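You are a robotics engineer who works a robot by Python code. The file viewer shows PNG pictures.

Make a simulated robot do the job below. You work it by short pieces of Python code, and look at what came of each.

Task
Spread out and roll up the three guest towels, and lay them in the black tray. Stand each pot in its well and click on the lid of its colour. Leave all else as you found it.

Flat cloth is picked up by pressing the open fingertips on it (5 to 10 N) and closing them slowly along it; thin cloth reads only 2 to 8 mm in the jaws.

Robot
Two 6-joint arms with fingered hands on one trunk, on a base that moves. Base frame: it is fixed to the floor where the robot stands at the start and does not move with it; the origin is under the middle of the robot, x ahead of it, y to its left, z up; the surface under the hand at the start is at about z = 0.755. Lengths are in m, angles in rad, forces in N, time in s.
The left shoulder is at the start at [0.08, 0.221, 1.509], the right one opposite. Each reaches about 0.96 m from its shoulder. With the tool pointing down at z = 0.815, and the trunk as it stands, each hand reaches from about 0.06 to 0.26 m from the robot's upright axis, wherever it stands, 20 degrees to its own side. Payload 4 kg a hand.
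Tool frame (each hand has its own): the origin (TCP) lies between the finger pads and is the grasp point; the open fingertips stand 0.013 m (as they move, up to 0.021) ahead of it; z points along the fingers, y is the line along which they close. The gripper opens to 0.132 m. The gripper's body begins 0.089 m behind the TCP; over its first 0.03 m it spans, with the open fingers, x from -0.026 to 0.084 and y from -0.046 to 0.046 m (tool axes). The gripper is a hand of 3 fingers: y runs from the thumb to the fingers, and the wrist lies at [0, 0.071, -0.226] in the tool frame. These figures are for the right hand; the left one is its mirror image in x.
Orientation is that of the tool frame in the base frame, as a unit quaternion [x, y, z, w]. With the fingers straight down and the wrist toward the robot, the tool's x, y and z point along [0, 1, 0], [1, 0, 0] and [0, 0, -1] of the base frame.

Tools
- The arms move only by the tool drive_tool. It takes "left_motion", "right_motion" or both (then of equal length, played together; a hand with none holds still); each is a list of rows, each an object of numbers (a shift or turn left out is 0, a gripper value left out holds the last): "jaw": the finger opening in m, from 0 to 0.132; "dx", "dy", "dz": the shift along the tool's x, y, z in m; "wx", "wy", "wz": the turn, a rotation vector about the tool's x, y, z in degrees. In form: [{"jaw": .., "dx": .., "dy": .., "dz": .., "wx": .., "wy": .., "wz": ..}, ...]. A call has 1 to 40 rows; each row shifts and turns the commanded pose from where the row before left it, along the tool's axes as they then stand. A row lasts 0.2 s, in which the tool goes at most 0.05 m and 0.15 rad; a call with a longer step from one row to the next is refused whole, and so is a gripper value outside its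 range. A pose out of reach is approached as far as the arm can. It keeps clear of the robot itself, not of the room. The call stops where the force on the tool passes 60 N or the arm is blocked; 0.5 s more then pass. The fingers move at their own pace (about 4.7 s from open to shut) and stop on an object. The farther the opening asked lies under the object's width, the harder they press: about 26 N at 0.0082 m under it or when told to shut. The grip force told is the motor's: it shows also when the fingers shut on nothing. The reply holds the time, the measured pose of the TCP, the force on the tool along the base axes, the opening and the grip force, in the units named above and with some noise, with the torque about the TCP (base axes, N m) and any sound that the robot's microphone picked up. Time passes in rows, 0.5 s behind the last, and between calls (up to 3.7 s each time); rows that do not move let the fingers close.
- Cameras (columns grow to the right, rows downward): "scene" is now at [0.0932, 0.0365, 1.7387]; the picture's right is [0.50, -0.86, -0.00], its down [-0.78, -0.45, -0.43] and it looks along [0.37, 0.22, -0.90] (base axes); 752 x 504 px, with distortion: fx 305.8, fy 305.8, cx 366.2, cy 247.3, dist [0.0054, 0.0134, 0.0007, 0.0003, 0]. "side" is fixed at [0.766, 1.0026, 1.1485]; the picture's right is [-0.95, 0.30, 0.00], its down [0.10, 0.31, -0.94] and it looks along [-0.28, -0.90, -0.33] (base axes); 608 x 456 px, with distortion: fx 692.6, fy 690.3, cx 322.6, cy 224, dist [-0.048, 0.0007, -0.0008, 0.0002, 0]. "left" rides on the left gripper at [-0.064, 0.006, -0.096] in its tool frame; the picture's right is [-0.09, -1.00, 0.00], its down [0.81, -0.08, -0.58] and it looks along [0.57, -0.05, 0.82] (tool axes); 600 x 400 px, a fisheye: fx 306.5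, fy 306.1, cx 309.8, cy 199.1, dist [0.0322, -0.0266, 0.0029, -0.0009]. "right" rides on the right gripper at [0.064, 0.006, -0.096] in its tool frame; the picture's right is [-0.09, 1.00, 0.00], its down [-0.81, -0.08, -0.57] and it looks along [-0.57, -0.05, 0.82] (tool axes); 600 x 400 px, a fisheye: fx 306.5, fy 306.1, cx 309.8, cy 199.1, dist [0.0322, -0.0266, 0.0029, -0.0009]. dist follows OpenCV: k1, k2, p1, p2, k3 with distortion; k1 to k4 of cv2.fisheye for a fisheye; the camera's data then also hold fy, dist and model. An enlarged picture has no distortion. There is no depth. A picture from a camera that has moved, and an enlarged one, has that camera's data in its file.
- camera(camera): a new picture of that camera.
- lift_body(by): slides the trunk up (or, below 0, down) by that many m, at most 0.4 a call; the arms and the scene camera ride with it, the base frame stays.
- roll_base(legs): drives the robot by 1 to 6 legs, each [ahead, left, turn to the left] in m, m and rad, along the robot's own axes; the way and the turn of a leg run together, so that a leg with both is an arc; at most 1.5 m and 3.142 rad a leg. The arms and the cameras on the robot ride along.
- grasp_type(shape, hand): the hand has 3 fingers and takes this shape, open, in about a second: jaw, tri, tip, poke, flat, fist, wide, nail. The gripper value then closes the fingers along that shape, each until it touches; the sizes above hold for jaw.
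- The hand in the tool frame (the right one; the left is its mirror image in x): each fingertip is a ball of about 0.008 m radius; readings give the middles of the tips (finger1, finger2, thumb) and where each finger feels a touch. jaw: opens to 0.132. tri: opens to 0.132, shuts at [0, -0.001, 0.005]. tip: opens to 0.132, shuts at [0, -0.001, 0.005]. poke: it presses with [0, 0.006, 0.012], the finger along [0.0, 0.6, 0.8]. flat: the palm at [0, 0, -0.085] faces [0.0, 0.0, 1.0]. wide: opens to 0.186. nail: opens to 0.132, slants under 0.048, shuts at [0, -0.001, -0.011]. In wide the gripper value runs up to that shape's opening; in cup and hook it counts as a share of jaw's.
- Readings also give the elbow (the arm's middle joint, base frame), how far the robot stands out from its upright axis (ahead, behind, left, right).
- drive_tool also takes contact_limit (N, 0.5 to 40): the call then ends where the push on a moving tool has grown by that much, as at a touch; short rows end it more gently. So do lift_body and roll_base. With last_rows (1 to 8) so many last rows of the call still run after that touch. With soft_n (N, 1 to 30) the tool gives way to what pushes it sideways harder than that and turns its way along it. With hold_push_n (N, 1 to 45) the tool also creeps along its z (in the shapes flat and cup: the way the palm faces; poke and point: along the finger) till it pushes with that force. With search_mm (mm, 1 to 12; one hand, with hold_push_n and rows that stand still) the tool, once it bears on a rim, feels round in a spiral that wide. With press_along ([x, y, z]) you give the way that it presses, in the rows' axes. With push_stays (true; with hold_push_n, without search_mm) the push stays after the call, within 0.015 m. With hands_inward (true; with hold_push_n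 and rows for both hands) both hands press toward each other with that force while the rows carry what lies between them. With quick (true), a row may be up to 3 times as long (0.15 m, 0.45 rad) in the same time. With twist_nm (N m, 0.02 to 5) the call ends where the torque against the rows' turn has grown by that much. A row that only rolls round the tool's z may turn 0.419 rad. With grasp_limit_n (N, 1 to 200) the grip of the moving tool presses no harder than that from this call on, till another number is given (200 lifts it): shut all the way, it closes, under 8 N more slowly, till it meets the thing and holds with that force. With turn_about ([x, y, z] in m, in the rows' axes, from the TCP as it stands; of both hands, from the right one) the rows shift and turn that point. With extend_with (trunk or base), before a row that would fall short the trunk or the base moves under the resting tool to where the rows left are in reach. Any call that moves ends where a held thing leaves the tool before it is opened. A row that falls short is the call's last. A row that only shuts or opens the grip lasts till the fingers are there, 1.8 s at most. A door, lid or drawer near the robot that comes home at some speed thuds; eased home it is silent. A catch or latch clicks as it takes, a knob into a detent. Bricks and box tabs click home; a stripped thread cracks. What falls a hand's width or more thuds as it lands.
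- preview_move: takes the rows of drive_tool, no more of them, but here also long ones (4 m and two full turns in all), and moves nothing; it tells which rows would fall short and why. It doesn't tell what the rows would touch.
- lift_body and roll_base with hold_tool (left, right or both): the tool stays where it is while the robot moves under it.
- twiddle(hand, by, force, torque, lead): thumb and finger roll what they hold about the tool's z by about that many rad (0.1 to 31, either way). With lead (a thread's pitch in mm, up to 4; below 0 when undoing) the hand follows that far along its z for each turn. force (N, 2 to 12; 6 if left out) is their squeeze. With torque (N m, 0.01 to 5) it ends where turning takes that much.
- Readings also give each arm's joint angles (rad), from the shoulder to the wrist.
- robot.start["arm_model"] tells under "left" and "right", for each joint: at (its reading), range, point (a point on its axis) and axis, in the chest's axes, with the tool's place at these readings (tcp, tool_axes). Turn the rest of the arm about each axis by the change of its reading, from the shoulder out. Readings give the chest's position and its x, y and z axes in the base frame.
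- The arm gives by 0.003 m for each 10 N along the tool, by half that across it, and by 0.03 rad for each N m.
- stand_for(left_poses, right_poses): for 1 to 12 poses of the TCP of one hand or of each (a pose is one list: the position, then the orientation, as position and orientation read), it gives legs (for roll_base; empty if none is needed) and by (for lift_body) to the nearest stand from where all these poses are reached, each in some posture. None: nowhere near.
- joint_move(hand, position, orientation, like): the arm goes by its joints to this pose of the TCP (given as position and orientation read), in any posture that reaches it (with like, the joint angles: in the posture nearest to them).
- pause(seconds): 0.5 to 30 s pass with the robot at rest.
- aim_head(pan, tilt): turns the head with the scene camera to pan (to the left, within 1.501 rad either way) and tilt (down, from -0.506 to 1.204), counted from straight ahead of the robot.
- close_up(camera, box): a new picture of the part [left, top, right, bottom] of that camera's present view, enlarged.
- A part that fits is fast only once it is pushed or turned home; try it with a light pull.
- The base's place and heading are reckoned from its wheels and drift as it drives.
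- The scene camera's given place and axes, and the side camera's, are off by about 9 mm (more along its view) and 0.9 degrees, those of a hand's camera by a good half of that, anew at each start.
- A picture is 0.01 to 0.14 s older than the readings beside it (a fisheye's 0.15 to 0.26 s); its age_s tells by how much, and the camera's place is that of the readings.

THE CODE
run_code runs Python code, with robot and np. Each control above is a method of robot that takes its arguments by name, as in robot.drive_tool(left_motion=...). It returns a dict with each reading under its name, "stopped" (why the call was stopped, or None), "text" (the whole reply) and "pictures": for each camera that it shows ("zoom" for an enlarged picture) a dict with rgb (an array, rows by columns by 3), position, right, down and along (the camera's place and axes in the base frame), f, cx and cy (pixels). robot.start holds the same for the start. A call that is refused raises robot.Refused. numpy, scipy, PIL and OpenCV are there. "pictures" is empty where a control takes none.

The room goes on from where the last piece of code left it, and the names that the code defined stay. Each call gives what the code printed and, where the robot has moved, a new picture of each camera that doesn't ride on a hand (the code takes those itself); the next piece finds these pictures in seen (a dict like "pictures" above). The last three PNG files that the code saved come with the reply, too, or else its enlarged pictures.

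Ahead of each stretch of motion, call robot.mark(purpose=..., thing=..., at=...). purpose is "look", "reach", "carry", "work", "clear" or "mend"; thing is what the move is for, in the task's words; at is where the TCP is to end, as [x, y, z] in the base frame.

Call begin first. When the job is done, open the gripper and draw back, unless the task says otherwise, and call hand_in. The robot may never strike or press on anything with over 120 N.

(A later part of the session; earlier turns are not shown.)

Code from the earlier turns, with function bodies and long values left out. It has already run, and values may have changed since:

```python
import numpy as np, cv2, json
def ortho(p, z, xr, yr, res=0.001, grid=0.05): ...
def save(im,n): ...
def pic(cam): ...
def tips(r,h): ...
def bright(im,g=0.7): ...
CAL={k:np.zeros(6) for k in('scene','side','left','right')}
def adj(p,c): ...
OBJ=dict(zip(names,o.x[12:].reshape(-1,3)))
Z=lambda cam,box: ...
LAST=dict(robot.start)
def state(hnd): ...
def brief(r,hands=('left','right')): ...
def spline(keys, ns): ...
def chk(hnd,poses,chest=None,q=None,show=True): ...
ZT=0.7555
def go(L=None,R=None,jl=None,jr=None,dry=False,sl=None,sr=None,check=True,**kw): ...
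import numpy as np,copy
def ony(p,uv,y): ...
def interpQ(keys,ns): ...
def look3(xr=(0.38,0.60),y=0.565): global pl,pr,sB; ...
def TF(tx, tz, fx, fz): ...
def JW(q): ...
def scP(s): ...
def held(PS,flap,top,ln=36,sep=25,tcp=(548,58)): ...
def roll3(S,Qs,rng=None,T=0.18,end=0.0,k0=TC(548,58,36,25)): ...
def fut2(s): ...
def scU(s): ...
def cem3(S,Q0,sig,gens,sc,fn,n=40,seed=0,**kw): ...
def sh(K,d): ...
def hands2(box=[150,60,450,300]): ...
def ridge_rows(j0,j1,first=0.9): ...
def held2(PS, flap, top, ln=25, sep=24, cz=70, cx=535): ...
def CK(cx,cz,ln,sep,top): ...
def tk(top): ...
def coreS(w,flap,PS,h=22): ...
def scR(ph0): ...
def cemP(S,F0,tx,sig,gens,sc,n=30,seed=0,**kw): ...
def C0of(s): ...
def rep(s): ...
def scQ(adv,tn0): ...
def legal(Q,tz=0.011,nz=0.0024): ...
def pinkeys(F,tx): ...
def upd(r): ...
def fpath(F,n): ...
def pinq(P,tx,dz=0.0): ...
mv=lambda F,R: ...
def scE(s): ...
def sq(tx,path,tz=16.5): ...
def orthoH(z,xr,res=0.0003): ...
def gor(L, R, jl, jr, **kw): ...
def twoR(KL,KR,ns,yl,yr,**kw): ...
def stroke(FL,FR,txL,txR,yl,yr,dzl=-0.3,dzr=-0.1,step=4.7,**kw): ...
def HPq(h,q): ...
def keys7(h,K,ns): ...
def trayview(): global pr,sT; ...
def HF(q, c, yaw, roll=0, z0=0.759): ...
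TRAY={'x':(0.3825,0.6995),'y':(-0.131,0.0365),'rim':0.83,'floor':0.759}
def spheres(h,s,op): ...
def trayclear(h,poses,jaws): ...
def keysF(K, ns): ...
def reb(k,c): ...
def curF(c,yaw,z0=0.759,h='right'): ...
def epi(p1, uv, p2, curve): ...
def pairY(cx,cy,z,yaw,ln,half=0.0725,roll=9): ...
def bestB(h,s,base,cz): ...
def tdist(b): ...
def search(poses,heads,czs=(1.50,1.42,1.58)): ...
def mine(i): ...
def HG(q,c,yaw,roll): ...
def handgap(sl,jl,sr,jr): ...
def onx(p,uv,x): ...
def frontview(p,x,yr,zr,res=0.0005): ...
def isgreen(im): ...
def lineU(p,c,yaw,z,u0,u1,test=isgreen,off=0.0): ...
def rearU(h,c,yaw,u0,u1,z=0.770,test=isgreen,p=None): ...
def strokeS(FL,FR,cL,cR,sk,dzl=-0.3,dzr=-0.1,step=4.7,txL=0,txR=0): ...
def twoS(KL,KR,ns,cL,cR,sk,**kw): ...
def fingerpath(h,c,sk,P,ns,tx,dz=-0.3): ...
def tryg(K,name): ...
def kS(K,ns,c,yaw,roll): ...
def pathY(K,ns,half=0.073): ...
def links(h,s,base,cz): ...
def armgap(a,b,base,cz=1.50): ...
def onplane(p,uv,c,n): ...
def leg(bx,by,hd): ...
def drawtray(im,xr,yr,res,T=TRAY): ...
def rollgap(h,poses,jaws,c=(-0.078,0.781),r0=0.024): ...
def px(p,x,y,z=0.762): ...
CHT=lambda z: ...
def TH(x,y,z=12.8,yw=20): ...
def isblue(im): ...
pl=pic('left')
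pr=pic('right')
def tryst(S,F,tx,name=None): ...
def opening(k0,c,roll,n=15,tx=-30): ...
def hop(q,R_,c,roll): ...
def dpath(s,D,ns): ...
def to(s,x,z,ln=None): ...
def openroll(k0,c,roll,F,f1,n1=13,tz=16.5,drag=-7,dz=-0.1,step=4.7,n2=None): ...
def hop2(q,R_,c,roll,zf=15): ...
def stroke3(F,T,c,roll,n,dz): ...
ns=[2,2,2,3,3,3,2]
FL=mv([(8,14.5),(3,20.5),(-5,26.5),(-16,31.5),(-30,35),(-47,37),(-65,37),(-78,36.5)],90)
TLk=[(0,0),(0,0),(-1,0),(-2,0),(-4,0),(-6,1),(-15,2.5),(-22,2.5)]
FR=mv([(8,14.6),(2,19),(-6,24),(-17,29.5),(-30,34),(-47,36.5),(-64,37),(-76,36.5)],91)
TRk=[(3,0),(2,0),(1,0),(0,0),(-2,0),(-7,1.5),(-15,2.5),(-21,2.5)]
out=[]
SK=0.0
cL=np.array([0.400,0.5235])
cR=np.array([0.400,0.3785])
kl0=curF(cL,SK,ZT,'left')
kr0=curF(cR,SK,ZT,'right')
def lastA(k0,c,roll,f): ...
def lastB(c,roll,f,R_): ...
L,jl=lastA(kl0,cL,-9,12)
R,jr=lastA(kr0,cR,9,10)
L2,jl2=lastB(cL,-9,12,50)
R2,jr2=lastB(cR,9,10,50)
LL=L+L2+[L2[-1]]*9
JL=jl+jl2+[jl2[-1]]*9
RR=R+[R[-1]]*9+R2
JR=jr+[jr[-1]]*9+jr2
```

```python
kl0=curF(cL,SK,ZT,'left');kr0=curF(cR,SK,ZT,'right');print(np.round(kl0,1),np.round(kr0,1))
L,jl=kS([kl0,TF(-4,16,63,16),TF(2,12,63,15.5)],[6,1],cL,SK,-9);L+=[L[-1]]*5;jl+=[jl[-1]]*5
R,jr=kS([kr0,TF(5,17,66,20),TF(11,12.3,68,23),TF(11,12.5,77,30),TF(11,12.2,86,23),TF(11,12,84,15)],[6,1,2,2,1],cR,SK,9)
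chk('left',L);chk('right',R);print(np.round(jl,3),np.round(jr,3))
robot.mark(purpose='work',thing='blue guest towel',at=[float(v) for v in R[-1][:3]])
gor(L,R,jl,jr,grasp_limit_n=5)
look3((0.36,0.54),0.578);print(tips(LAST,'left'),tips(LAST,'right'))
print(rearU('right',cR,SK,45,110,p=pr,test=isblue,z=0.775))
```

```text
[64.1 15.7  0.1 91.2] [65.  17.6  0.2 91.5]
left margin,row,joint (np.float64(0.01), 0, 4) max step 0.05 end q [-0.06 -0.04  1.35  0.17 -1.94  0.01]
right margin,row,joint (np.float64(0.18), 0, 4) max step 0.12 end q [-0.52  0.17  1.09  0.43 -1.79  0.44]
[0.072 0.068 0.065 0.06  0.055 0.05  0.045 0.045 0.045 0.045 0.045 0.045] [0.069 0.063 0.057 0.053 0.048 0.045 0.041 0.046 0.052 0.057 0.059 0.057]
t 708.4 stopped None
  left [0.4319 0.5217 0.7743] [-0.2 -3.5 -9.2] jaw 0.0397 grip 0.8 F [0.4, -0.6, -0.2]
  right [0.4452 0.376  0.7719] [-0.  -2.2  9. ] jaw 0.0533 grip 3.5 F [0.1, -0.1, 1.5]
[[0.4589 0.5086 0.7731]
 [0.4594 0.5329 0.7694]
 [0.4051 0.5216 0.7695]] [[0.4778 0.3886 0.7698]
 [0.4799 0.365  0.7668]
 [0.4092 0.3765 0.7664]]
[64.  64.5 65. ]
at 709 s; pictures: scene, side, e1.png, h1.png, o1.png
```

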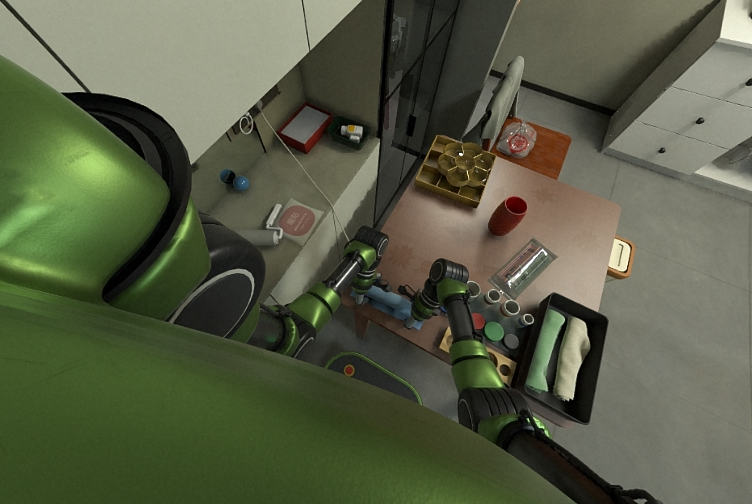

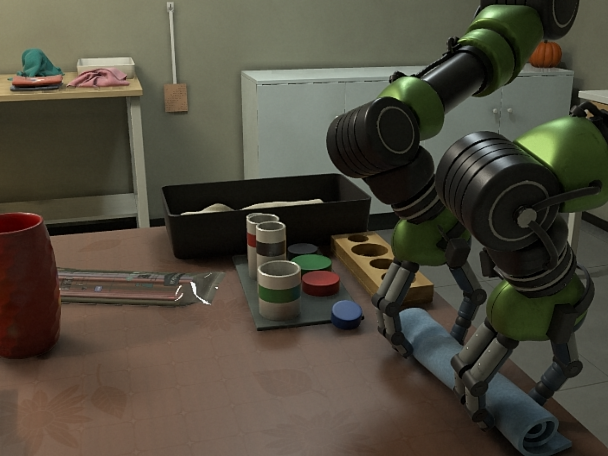

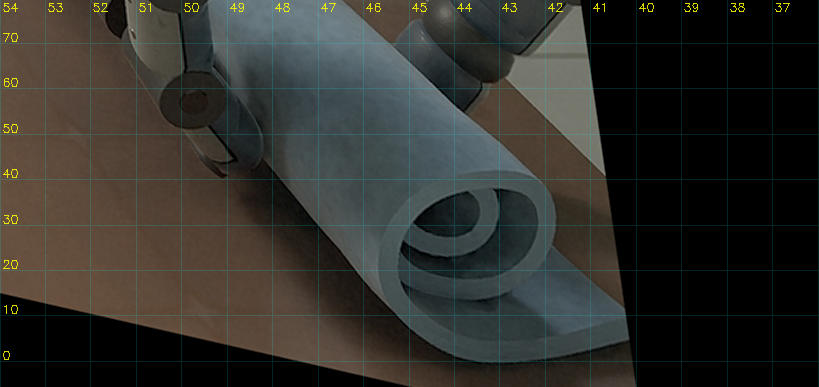

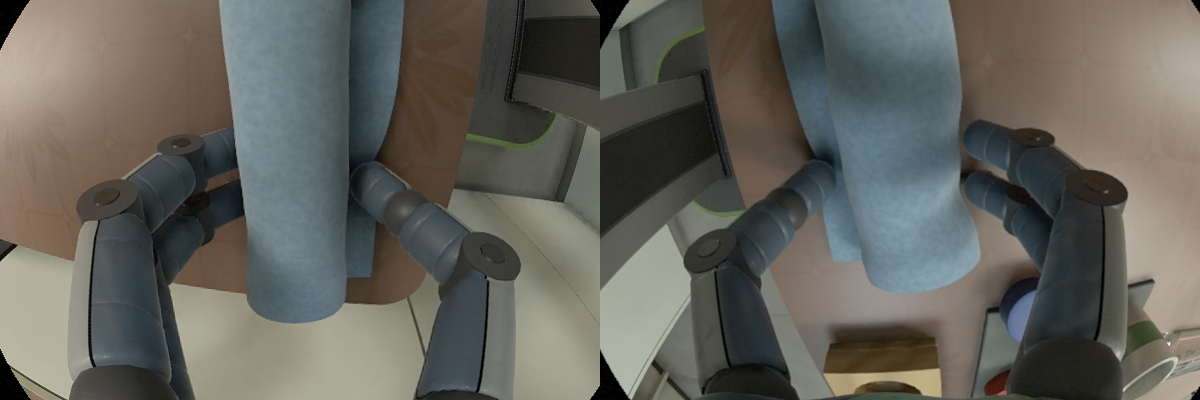

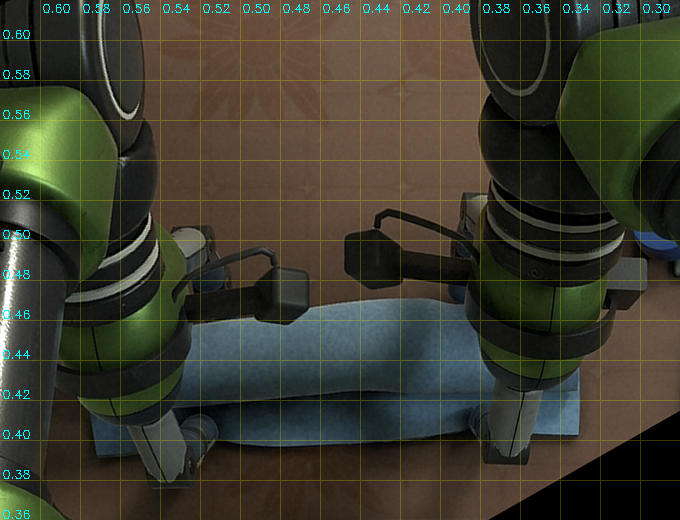

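```python
kl0=curF(cL,SK,ZT,'left');kr0=curF(cR,SK,ZT,'right');print(np.round(kl0,1),np.round(kr0,1))
L,jl=kS([kl0,TF(2,17,56,19.5),TF(6,20.5,49,24),TF(14,21,42,25.5)],[2,3,3],cL,SK,-9)
R,jr=kS([kr0,TF(7,17,71,17),TF(12,20.5,60,23),TF(20,21,48,25.5)],[2,3,3],cR,SK,9)
chk('left',L);chk('right',R);print(np.round(jl,3),np.round(jr,3))
robot.mark(purpose='carry',thing='blue guest towel',at=[0.616,-0.043,0.795])
gor(L+[L[-1]]*2,R+[R[-1]]*2,jl+[0.009]*2,jr+[0.009]*2,grasp_limit_n=5)
print(tips(LAST,'left'),tips(LAST,'right'))
a,b=pairY(0.447,0.449,0.83,0,15)
L=spline([state('left'),a],[4]);R=spline([state('right'),b],[4])
if min(LAST['left_grip_width'],LAST['right_grip_width'])<0.03:gor(L,R,None,None)
save(bright(Z('side',[380,240,608,456])['rgb'],0.6),'e1.png');hands2([100,20,500,340])
```

```text
[60.2 16.   3.5 56.2] [80.2 13.2  2.2 69.8]
left margin,row,joint (np.float64(0.04), 2, 4) max step 0.03 end q [-0.07 -0.13  1.48  0.16 -1.89  0.01]
right margin,row,joint (np.float64(0.18), 2, 4) max step 0.04 end q [-0.57  0.04  1.3   0.4  -1.74  0.49]
[0.039 0.038 0.035 0.031 0.027 0.022 0.017 0.012] [0.051 0.048 0.043 0.037 0.032 0.025 0.019 0.012]
t 711.4 stopped None
  left [0.4271 0.5218 0.7834] [ 0.3 -9.3 -9. ] jaw 0.0186 grip 4.5 F [1.1, -0.5, -0.2]
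  right [0.4341 0.3768 0.7837] [ 0.  -9.2  8.9] jaw 0.0139 grip 5.1 F [0.0, -0.4, 0.2]
[[0.4424 0.5092 0.7839]
 [0.4423 0.5328 0.7801]
 [0.4127 0.5213 0.7781]] [[0.4461 0.3894 0.7822]
 [0.4488 0.366  0.7794]
 [0.419  0.3769 0.7781]]
t 713.1 stopped None
  left [0.4475 0.5204 0.8297] [ -0.2 -15.   -9. ] jaw 0.0167 grip 5.3 F [0.5, 0.3, -0.7]
  right [0.4466 0.3758 0.8297] [ -0.1 -14.9   9.3] jaw 0.0136 grip 4.8 F [0.0, -0.1, 0.1]
at 714 s; pictures: scene, side, e1.png, h1.png
```

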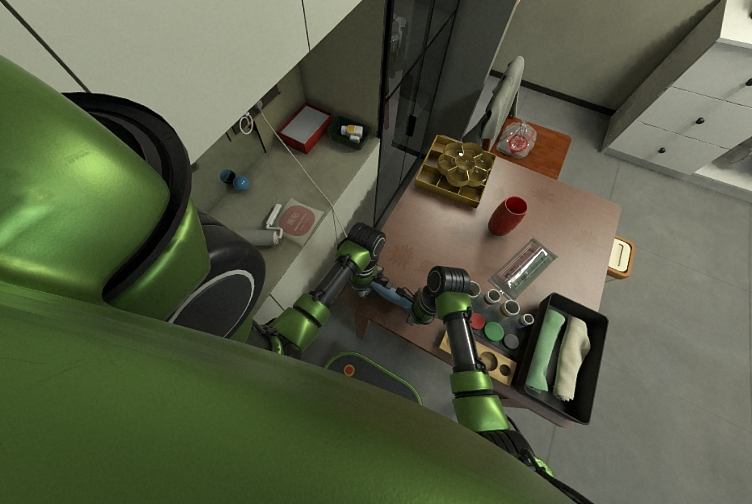

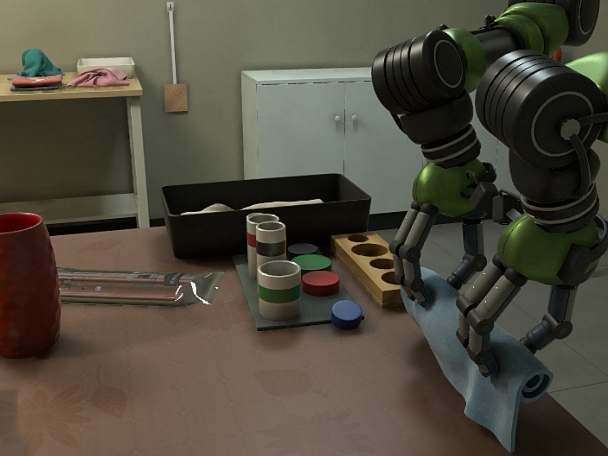

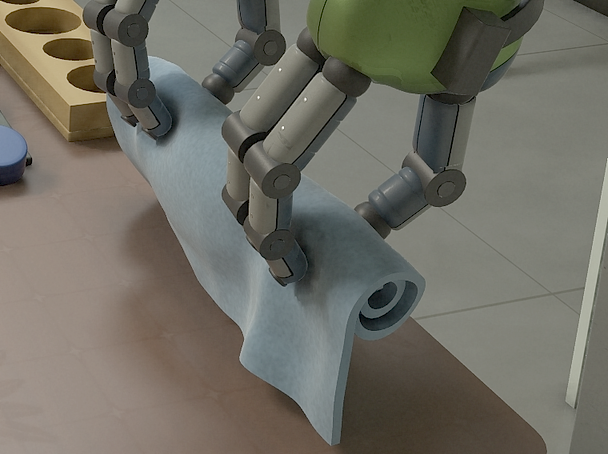

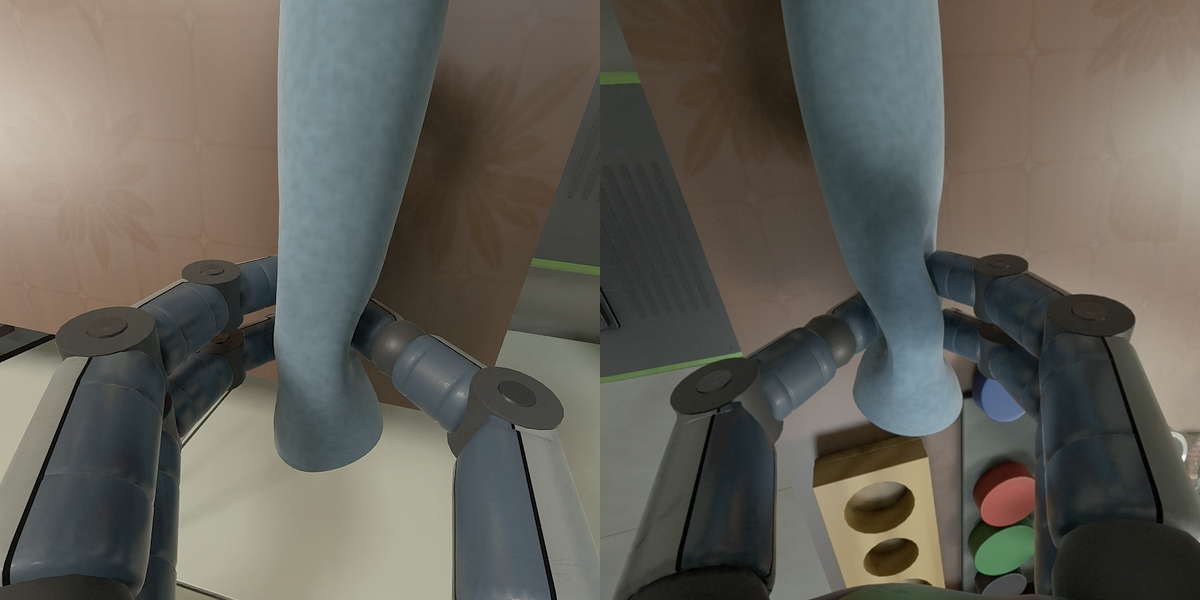

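```python
dS=adj(pic('side'),CAL['side']);d2=Z('side',[380,240,608,456])
print(np.round(ony(d2,[(337,443),(390,262),(425,285),(385,338)],0.575),4))
base=(0.069,0.357,-0.4)
for cz in(1.55,1.58):
  for by in(-0.12,-0.14,-0.16):
    for hd in(30,36):
      PS_=[pairY(0.543,-0.095,0.93,88,18),pairY(0.543,-0.098,0.86,90,12),pairY(0.543,-0.07,0.835,90,10),pairY(0.543,-0.043,0.795,90,9),pairY(0.543,-0.043,0.87,90,9)]
      print(cz,by,hd,[armgap(a,c,(0.07,by,hd),cz) for a,c in PS_])
```

```text
[[0.4614 0.575  0.7662]
 [0.4463 0.575  0.8497]
 [0.4282 0.575  0.836 ]
 [0.4442 0.575  0.8139]]
1.55 -0.12 30 [(np.float64(0.12), 0.093), (np.float64(0.28), 0.111), (np.float64(0.35), 0.132), (np.float64(0.51), 0.162), (np.float64(0.22), 0.131)]
1.55 -0.12 36 [(np.float64(0.11), 0.087), (np.float64(0.27), 0.105), (np.float64(0.33), 0.126), (np.float64(0.48), 0.152), (np.float64(0.2), 0.126)]
1.55 -0.14 30 [(np.float64(0.11), 0.101), (np.float64(0.28), 0.118), (np.float64(0.35), 0.138), (np.float64(0.33), 0.172), (np.float64(0.23), 0.137)]
1.55 -0.14 36 [(np.float64(0.1), 0.096), (np.float64(0.26), 0.112), (np.float64(0.32), 0.132), (np.float64(0.49), 0.159), (np.float64(0.2), 0.133)]
1.55 -0.16 30 [(np.float64(0.11), 0.109), (np.float64(0.28), 0.124), (np.float64(0.36), 0.144), (-9, -9), (np.float64(0.24), 0.143)]
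1.55 -0.16 36 [(np.float64(0.1), 0.104), (np.float64(0.26), 0.119), (np.float64(0.33), 0.138), (np.float64(0.52), 0.166), (np.float64(0.2), 0.139)]
1.58 -0.12 30 [(np.float64(0.2), 0.097), (np.float64(0.38), 0.122), (np.float64(0.47), 0.145), (-9, -9), (np.float64(0.33), 0.14)]
1.58 -0.12 36 [(np.float64(0.2), 0.091), (np.float64(0.37), 0.115), (np.float64(0.43), 0.138), (np.float64(0.35), 0.174), (np.float64(0.3), 0.134)]
1.58 -0.14 30 [(np.float64(0.2), 0.105), (np.float64(0.38), 0.128), (np.float64(0.48), 0.152), (-9, -9), (np.float64(0.34), 0.146)]
1.58 -0.14 36 [(np.float64(0.19), 0.099), (np.float64(0.36), 0.122), (np.float64(0.44), 0.144), (-9, -9), (np.float64(0.3), 0.14)]
1.58 -0.16 30 [(np.float64(0.19), 0.112), (np.float64(0.38), 0.135), (np.float64(0.51), 0.158), (-9, -9), (np.float64(0.36), 0.153)]
1.58 -0.16 36 [(np.float64(0.18), 0.107), (np.float64(0.36), 0.129), (np.float64(0.44), 0.15), (-9, -9), (np.float64(0.31), 0.147)]
at 714 s; pictures: 1498_zoom.png
```

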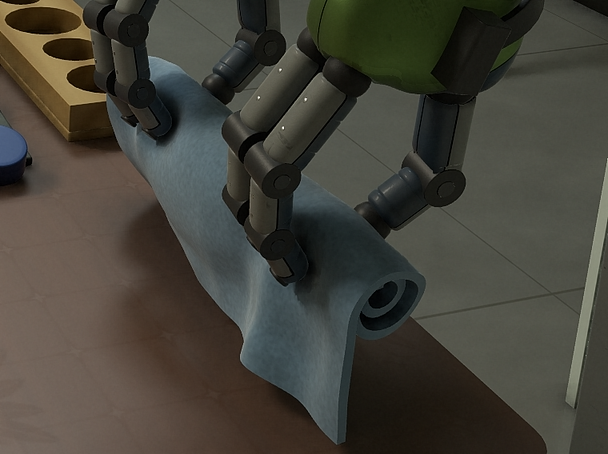

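```python
for K in([(0.46,0.39,0.935,8,24),(0.485,0.27,0.955,26,28),(0.505,0.15,0.955,44,28)],[(0.46,0.40,0.935,8,24),(0.49,0.32,0.955,26,30),(0.52,0.22,0.955,46,30)]):
    P=[pairY(*k) for k in interpQ([(0.447,0.448,0.885,0,15)]+K,[3,3,3])]
    print([tuple(map(float,armgap(a,b,base,1.55))) for a,b in P])
    k=K[-1];rel=np.array([k[0]-0.069,k[1]-0.357]);a=np.radians(34.4);print(np.array([0.07,-0.15])+np.array([[np.cos(a),-np.sin(a)],[np.sin(a),np.cos(a)]])@rel,k[3]+34.4)
Q=interpQ([(0.545,-0.075,0.955,78.4,28),(0.543,-0.092,0.90,87,18),(0.543,-0.098,0.868,90,12)],[3,2])
print([tuple(map(float,armgap(*pairY(*q),(0.07,-0.15,34),1.55))) for q in Q])
```

```text
[(0.08, 0.189), (0.12, 0.189), (0.11, 0.189), (0.08, 0.189), (0.06, 0.189), (0.05, 0.189), (0.05, 0.176), (0.06, 0.149), (0.09, 0.118)]
[ 0.5467 -0.0745] 78.4
[(0.08, 0.189), (0.11, 0.189), (0.12, 0.189), (0.11, 0.189), (0.1, 0.189), (0.09, 0.189), (0.08, 0.189), (0.09, 0.169), (0.11, 0.14)]
[ 0.5195 -0.0082] 80.4
[(0.12, 0.112), (0.15, 0.109), (0.18, 0.109), (0.21, 0.111), (0.24, 0.115)]
at 714 s; pictures: none, as the robot has not moved
```

```python
robot.mark(purpose='carry',thing='blue guest towel',at=[0.616,-0.043,0.795])
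r=upd(robot.lift_body(by=0.05));brief(r);print(r['chest position'])
L,R=pathY([(0.46,0.39,0.935,8,24),(0.485,0.27,0.955,26,28),(0.505,0.15,0.955,44,28)],[3,4,5],half=0.0725)
chk('left',L);chk('right',R)
r=gor(L,R,None,None)
if not r.get('stopped') and min(r['left_grip_width'],r['right_grip_width'])>0.006:
    lg=leg(0.07,-0.15,34);print(lg)
    r=upd(robot.roll_base(legs=[lg]));brief(r);print(r['robot x, y, heading'],r['chest position'])
pl=pic('left');pr=pic('right');save(np.hstack([bright(pl['rgb']),bright(pr['rgb'])]),'h1.png')
```

```text
t 715.0 stopped None
  left [0.4475 0.5208 0.8786] [ -0.1 -14.8  -9. ] jaw 0.0152 grip 5.5 F [0.3, -0.4, -1.0]
  right [0.4466 0.3755 0.8792] [ -0.1 -14.9   9.3] jaw 0.0136 grip 5.6 F [0.0, 0.4, 0.0]
[0.0711, 0.3583, 1.5505]
left margin,row,joint (np.float64(0.09), 0, 4) max step 0.20 end q [-0.98  0.2   1.46  0.19 -1.5   1.67]
right margin,row,joint (np.float64(0.05), 7, 4) max step 0.20 end q [ 0.23  0.08  1.61 -0.12 -1.91 -1.11]
t 719.3 stopped None
  left [0.4545 0.2018 0.9555] [ 43.7 -28.   -9.2] jaw 0.0149 grip 4.9 F [-1.1, -0.5, 1.5]
  right [0.5556 0.0989 0.9561] [ 44.2 -27.8   8.8] jaw 0.0136 grip 5.5 F [-0.4, -0.1, 0.0]
[-0.14784581736657376, -0.49321796107793375, 0.6004119456780721]
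t 722.7 stopped None
  left [ 0.4779 -0.0672  0.9551] [ 78.1 -28.1  -9. ] jaw 0.0149 grip 4.6 F [-0.1, -1.2, 1.1]
  right [ 0.6199 -0.0955  0.9557] [ 78.6 -28.    8.9] jaw 0.0133 grip 5.3 F [-0.2, 0.1, -0.1]
[0.0729, -0.1557, 0.598] [0.0764, -0.1592, 1.5501]
at 724 s; pictures: scene, side, h1.png
```

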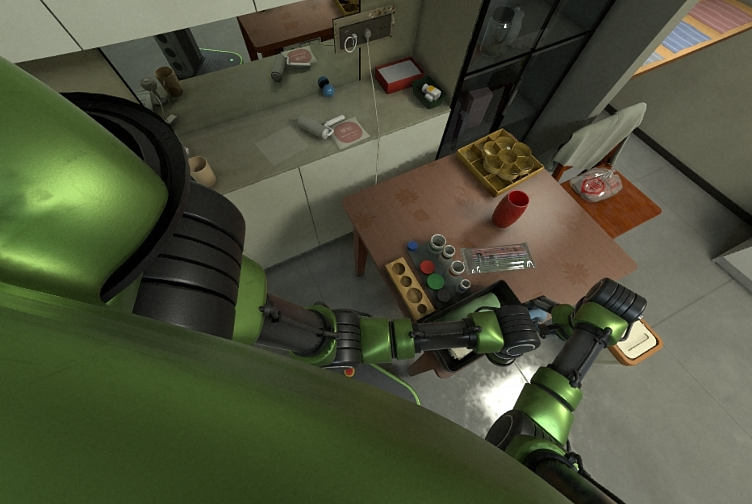

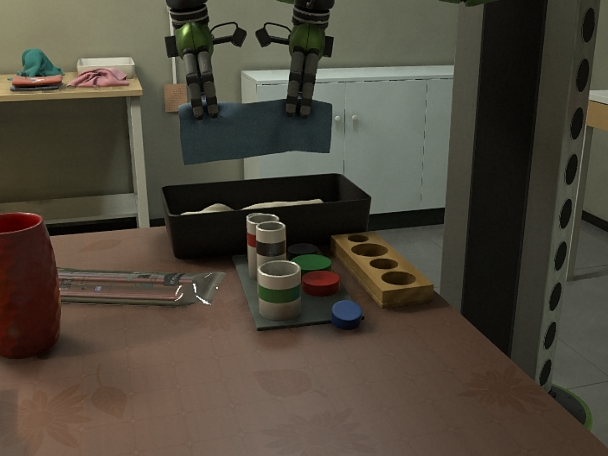

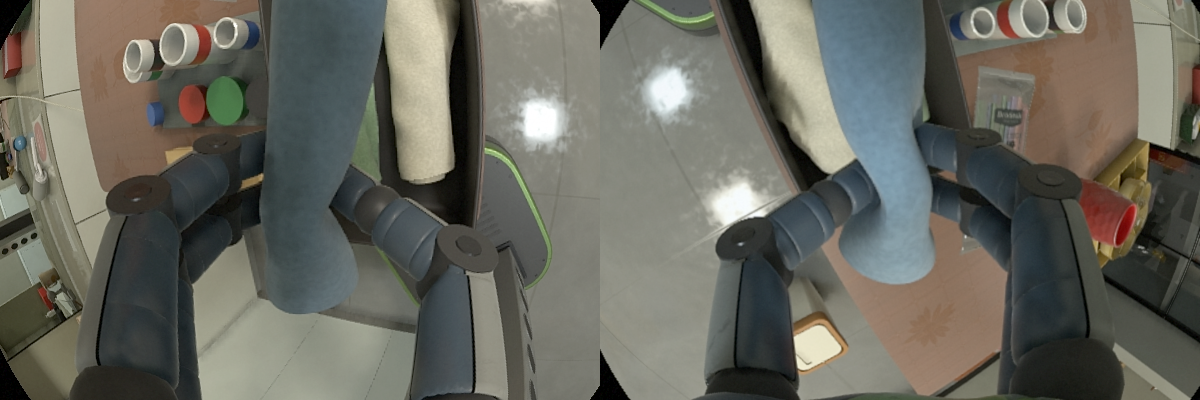

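```python
xr,yr=(0.36,0.73),(-0.16,0.30)
sT=Z('scene',[375,225,535,385])
ims=[drawtray(bright(ortho(p,0.83,xr,yr,0.0008,0.02),0.55),xr,yr,0.0008) for p in(pl,pr,sT)]
for im in ims:
    for c in[(0.577,0.075)]:cv2.circle(im,(int((yr[1]-c[1])/0.0008),int((xr[1]-c[0])/0.0008)),2,(255,0,0),-1)
save(np.hstack(ims),'o1.png');save(bright(sT['rgb']),'t1.png');print(OBJ,TRAY)
save(bright(Z('side',[150,60,390,270])['rgb'],0.6),'e1.png')
```

```text
{'rFL': array([0.4581, 0.2648, 0.7811]), 'rNL': array([0.3862, 0.2638, 0.781 ]), 'rFR': array([0.4587, 0.0498, 0.7813]), 'rNR': array([0.387 , 0.0494, 0.7811]), 'w1': array([0.4225, 0.2319, 0.7811]), 'w2': array([0.4226, 0.1798, 0.7811]), 'w3': array([0.4228, 0.1239, 0.7812]), 'w4': array([0.4229, 0.074 , 0.7811]), 'pG': array([0.5885, 0.2507, 0.822 ]), 'pK': array([0.5853, 0.1923, 0.8568]), 'pR': array([0.582 , 0.132 , 0.8474]), 'lB': array([0.5156, 0.2929, 0.7755]), 'lR': array([0.5184, 0.1941, 0.7773]), 'lG': array([0.515 , 0.1362, 0.777 ]), 'lK': array([0.5123, 0.0805, 0.777 ]), 'tA': array([0.6438, 0.3401, 0.7671])} {'x': (0.3825, 0.6995), 'y': (-0.131, 0.0365), 'rim': 0.83, 'floor': 0.759}
at 725 s; pictures: o1.png, t1.png, e1.png
```

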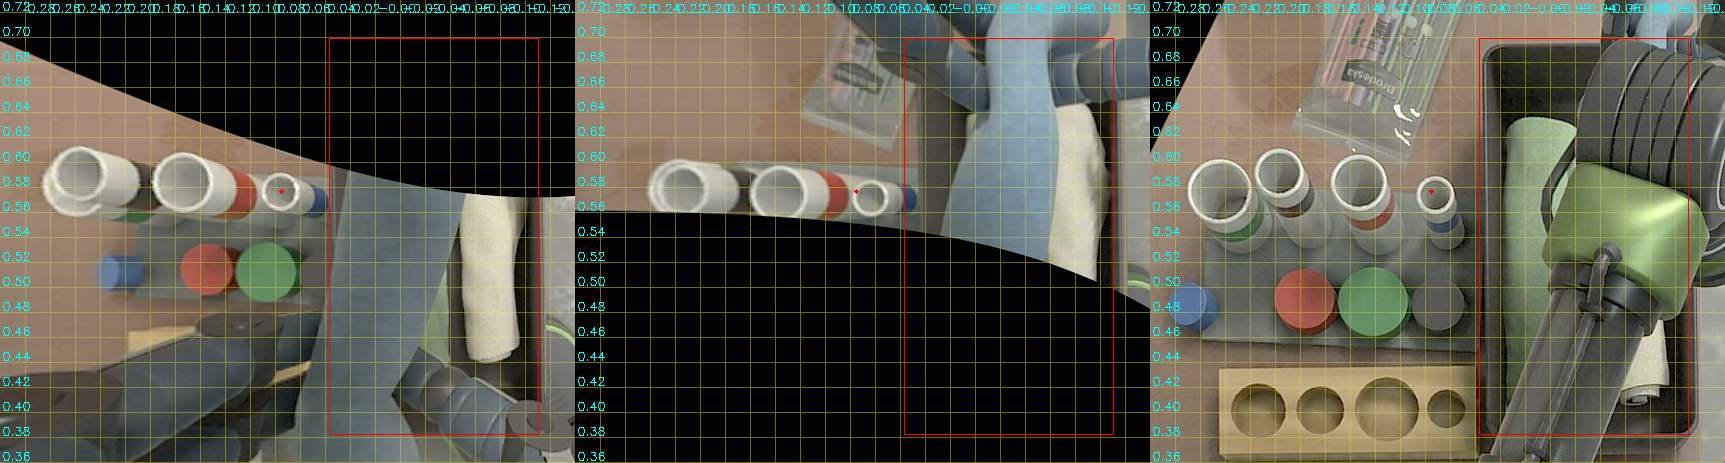

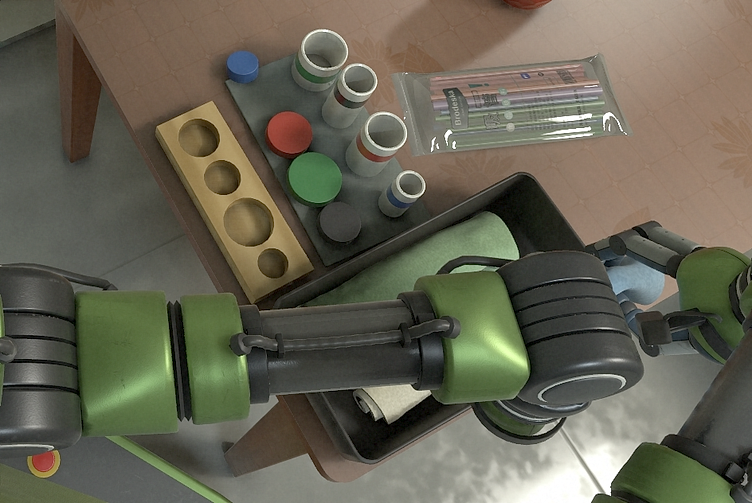

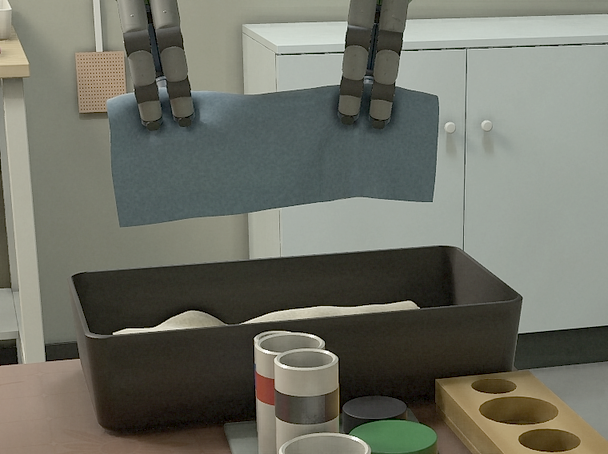

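```python
TRAY0=dict(TRAY);TRAY=dict(TRAY,x=(0.3785,0.6955),y=(-0.136,0.0325))
B_=(0.0729,-0.1557,np.degrees(0.598))
L,R=pathY([(0.543,-0.099,0.90,87,17),(0.542,-0.100,0.868,90,10),(0.542,-0.086,0.851,90,9)],[4,3,2],half=0.0725)
print([tuple(map(float,armgap(a,b,B_,1.55))) for a,b in zip(L,R)]);print(trayclear('left',L,0.015),trayclear('right',R,0.014))
robot.mark(purpose='carry',thing='blue guest towel',at=[0.6145,-0.047,0.797])
gor(L,R,None,None)
save(bright(Z('side',[150,90,390,270])['rgb'],0.6),'e1.png')
pl=pic('left');pr=pic('right');save(np.hstack([bright(pl['rgb']),bright(pr['rgb'])]),'h1.png')
sT=Z('scene',[410,280,530,390]);save(bright(sT['rgb']),'t1.png')
```

```text
[(0.11, 0.112), (0.13, 0.109), (0.15, 0.109), (0.17, 0.11), (0.19, 0.113), (0.2, 0.116), (0.22, 0.12), (0.24, 0.125), (0.26, 0.131)]
(0.0219, 7, np.int64(25), array([ 0.47 , -0.111,  0.852])) (0.0223, 7, np.int64(25), array([ 0.614, -0.111,  0.853]))
t 727.9 stopped None
  left [ 0.4681 -0.0856  0.8519] [89.9 -8.8 -8.8] jaw 0.0149 grip 4.9 F [0.4, -0.4, 0.8]
  right [ 0.6136 -0.0854  0.8511] [89.6 -8.9  9. ] jaw 0.0118 grip 5.3 F [-0.4, -0.3, 0.6]
at 728 s; pictures: scene, side, e1.png, h1.png, t1.png
```

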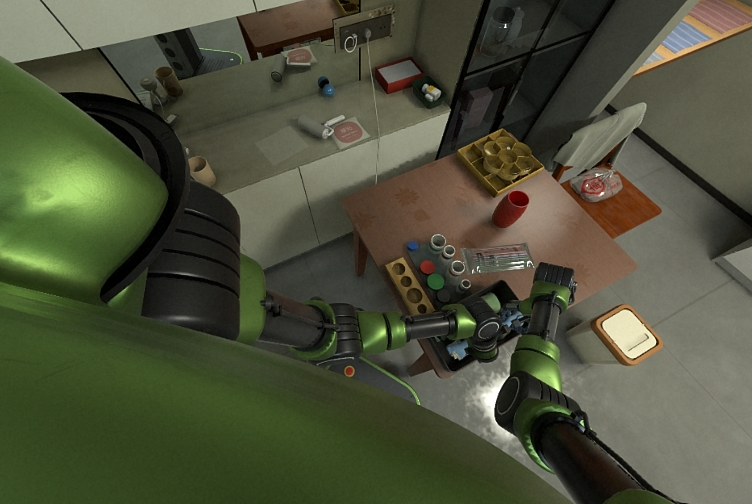

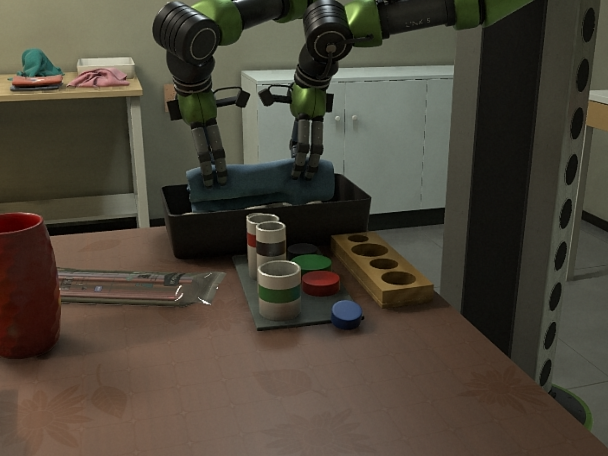

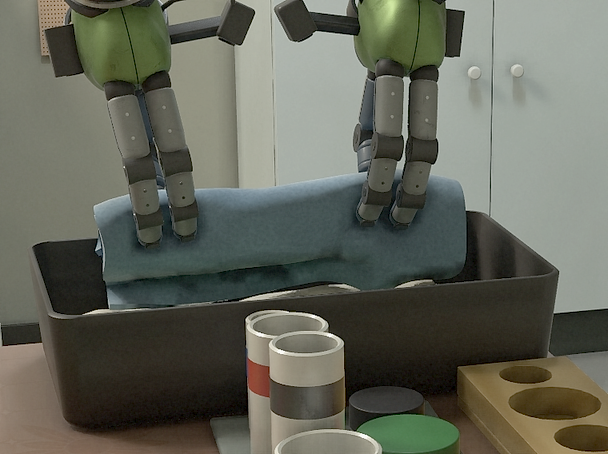

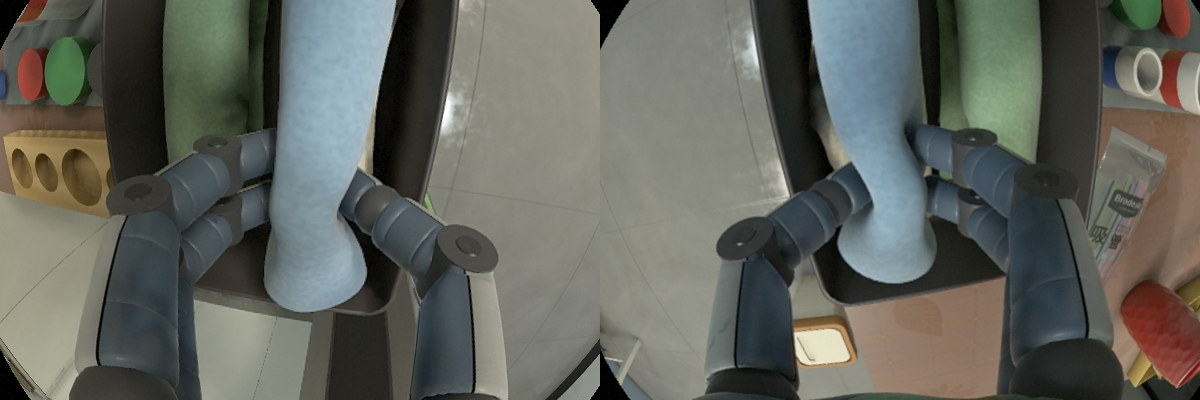

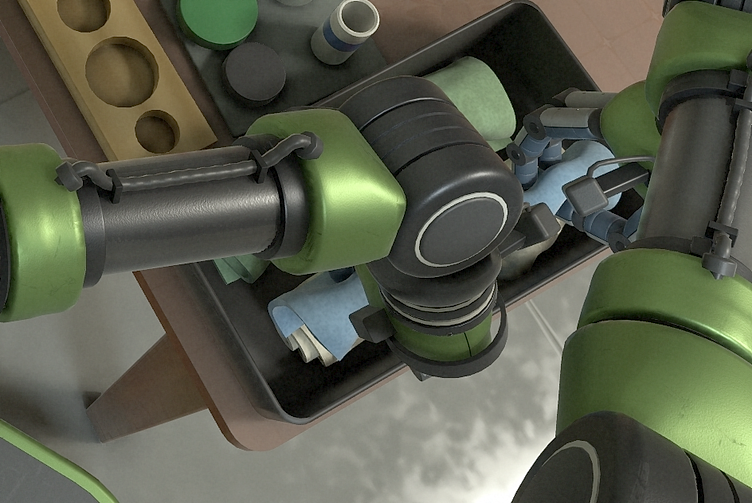

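```python
L,R=pathY([(0.5415,-0.064,0.847,90,9),(0.5415,-0.043,0.838,90,8),(0.5415,-0.042,0.828,90,7)],[2,2,1],half=0.0725)
print(trayclear('left',L,0.015),trayclear('right',R,0.014))
gor(L,R,None,None)
save(bright(Z('side',[150,110,390,290])['rgb'],0.6),'e1.png')
pl=pic('left');pr=pic('right');save(np.hstack([bright(pl['rgb']),bright(pr['rgb'])]),'h1.png')
sT=Z('scene',[410,280,530,390]);save(bright(sT['rgb']),'t1.png')
```

```text
(0.0316, 0, np.int64(24), array([ 0.467, -0.099,  0.854])) (0.0316, 0, np.int64(24), array([ 0.615, -0.099,  0.853]))
t 729.5 stopped None
  left [ 0.4695 -0.0422  0.8277] [89.9 -7.4 -9.1] jaw 0.0149 grip 5.1 F [-0.1, -0.6, 1.0]
  right [ 0.6141 -0.042   0.8284] [90.3 -7.   8.9] jaw 0.0118 grip 4.7 F [-0.6, -0.1, 0.4]
at 730 s; pictures: scene, side, e1.png, h1.png, t1.png
```

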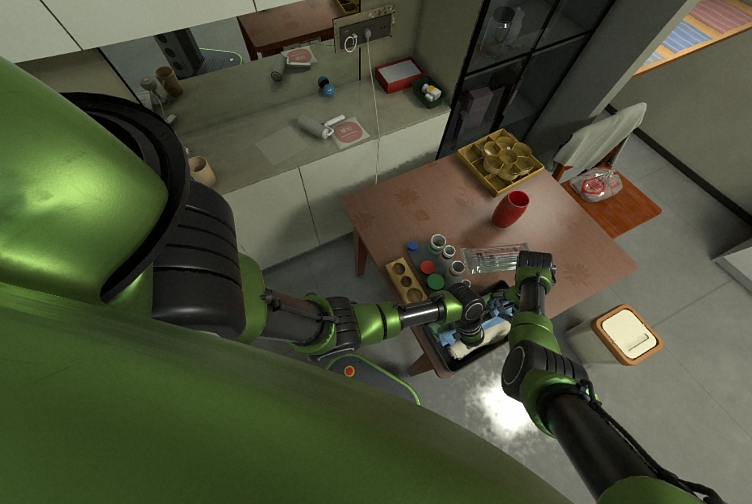

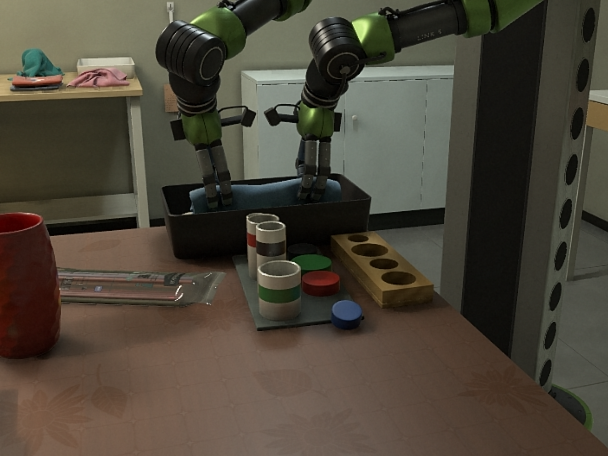

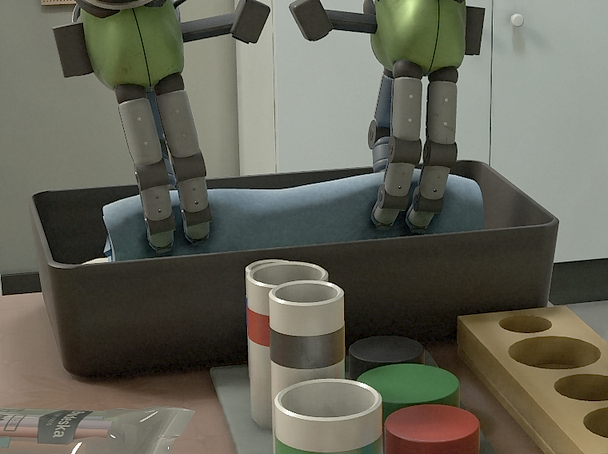

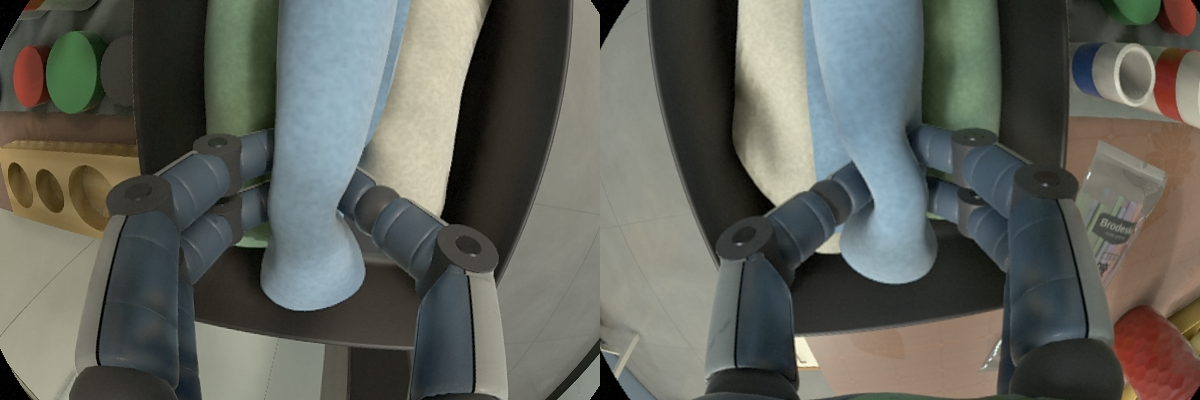

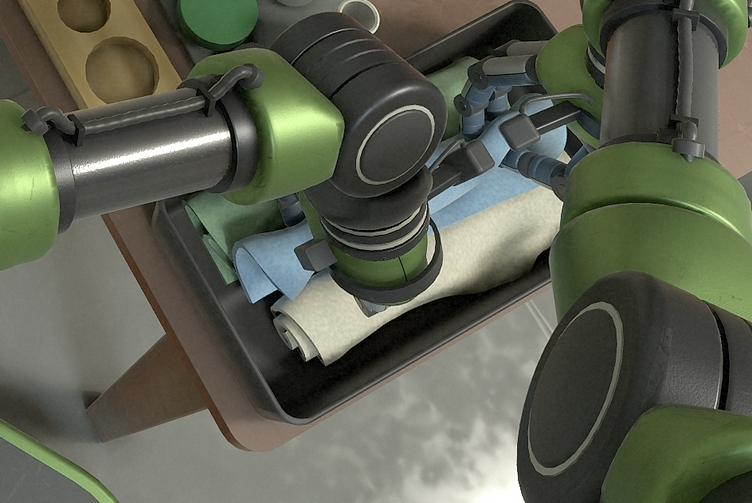

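```python
L,R=pathY([(0.5415,-0.046,0.806,90,6),(0.5415,-0.047,0.788,90,4)],[3,3],half=0.0725)
print(trayclear('left',L,0.015),trayclear('right',R,0.014),armgap(L[-1],R[-1],B_,1.55))
r=go(L,R,None,None,contact_limit=4)
save(bright(Z('side',[150,110,390,290])['rgb'],0.6),'e1.png')
pl=pic('left');pr=pic('right');save(np.hstack([bright(pl['rgb']),bright(pr['rgb'])]),'h1.png')
sT=Z('scene',[410,280,530,390]);save(bright(sT['rgb']),'t1.png')
```

```text
(0.0244, 4, np.int64(21), array([ 0.462, -0.096,  0.831])) (0.0246, 4, np.int64(21), array([ 0.621, -0.096,  0.831])) (-9, -9)
left margin,row,joint (np.float64(0.9), 0, 4) max step 0.54 end q [-0.2  -0.15  1.34  0.7  -1.04  1.39]
right out of reach at 0 [ 0.614 -0.044  0.82  90.173 -6.758  8.962]
6 rows; right hand would fall short: row 6 (row 6: the arm is stretched; short by 0.004 m and 0.017 rad; the last pose is in reach with the trunk moved by -0.1 m; with extend_with the robot looks for a place from which the rows are in reach)
left fingertips at the last pose, as now bent (base frame): [[0.481, -0.033, 0.787], [0.458, -0.033, 0.783], [0.469, -0.061, 0.784]]
right fingertips at the last pose, as now bent (base frame): [[0.601, -0.036, 0.786], [0.625, -0.035, 0.783], [0.613, -0.062, 0.783]]
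Traceback (most recent call last):
  File "code408", line 3, in <module>
    r=go(L,R,None,None,contact_limit=4)
  File "code17", line 24, in go
    raise RuntimeError('would fall short')
RuntimeError: would fall short
at 730 s; pictures: scene, side
```

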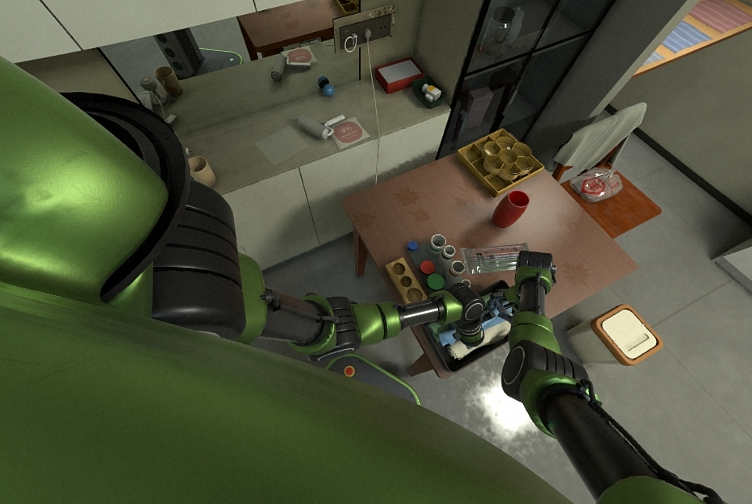

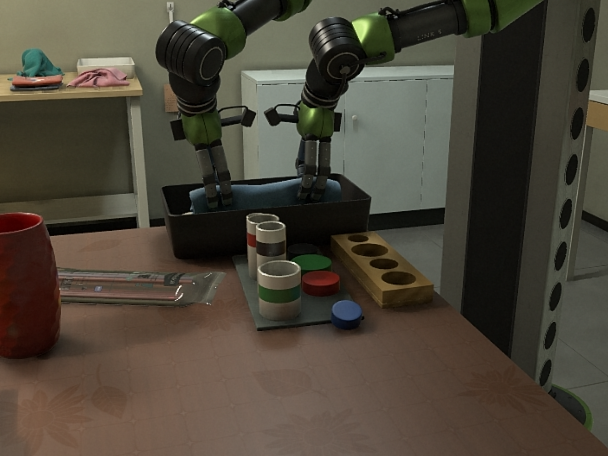

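```python
L,R=pathY([(0.5415,-0.0465,0.819,90,5)],[2],half=0.0725)
gor(L,R,None,None)
r=upd(robot.lift_body(by=-0.030,contact_limit=4));brief(r);print(r['chest position'])
save(bright(Z('side',[150,110,390,290])['rgb'],0.6),'e1.png')
pl=pic('left');pr=pic('right');save(np.hstack([bright(pl['rgb']),bright(pr['rgb'])]),'h1.png')
sT=Z('scene',[410,280,530,390]);save(bright(sT['rgb']),'t1.png')
```

```text
t 731.0 stopped None
  left [ 0.4687 -0.0461  0.8194] [90.2 -4.8 -9.2] jaw 0.0149 grip 4.8 F [0.3, -0.2, 0.7]
  right [ 0.6137 -0.0468  0.8186] [90.2 -5.   9.1] jaw 0.0115 grip 4.6 F [-0.1, 0.1, 0.6]
t 733.4 stopped None
  left [ 0.4685 -0.0457  0.7905] [90.2 -4.8 -9.2] jaw 0.0152 grip 4.7 F [0.3, -0.4, 2.7]
  right [ 0.6135 -0.0462  0.7906] [90.2 -5.   9.1] jaw 0.0118 grip 5.0 F [-0.3, 0.5, 3.6]
[0.074, -0.1538, 1.5206]
at 736 s; pictures: scene, side, e1.png, h1.png, t1.png
```

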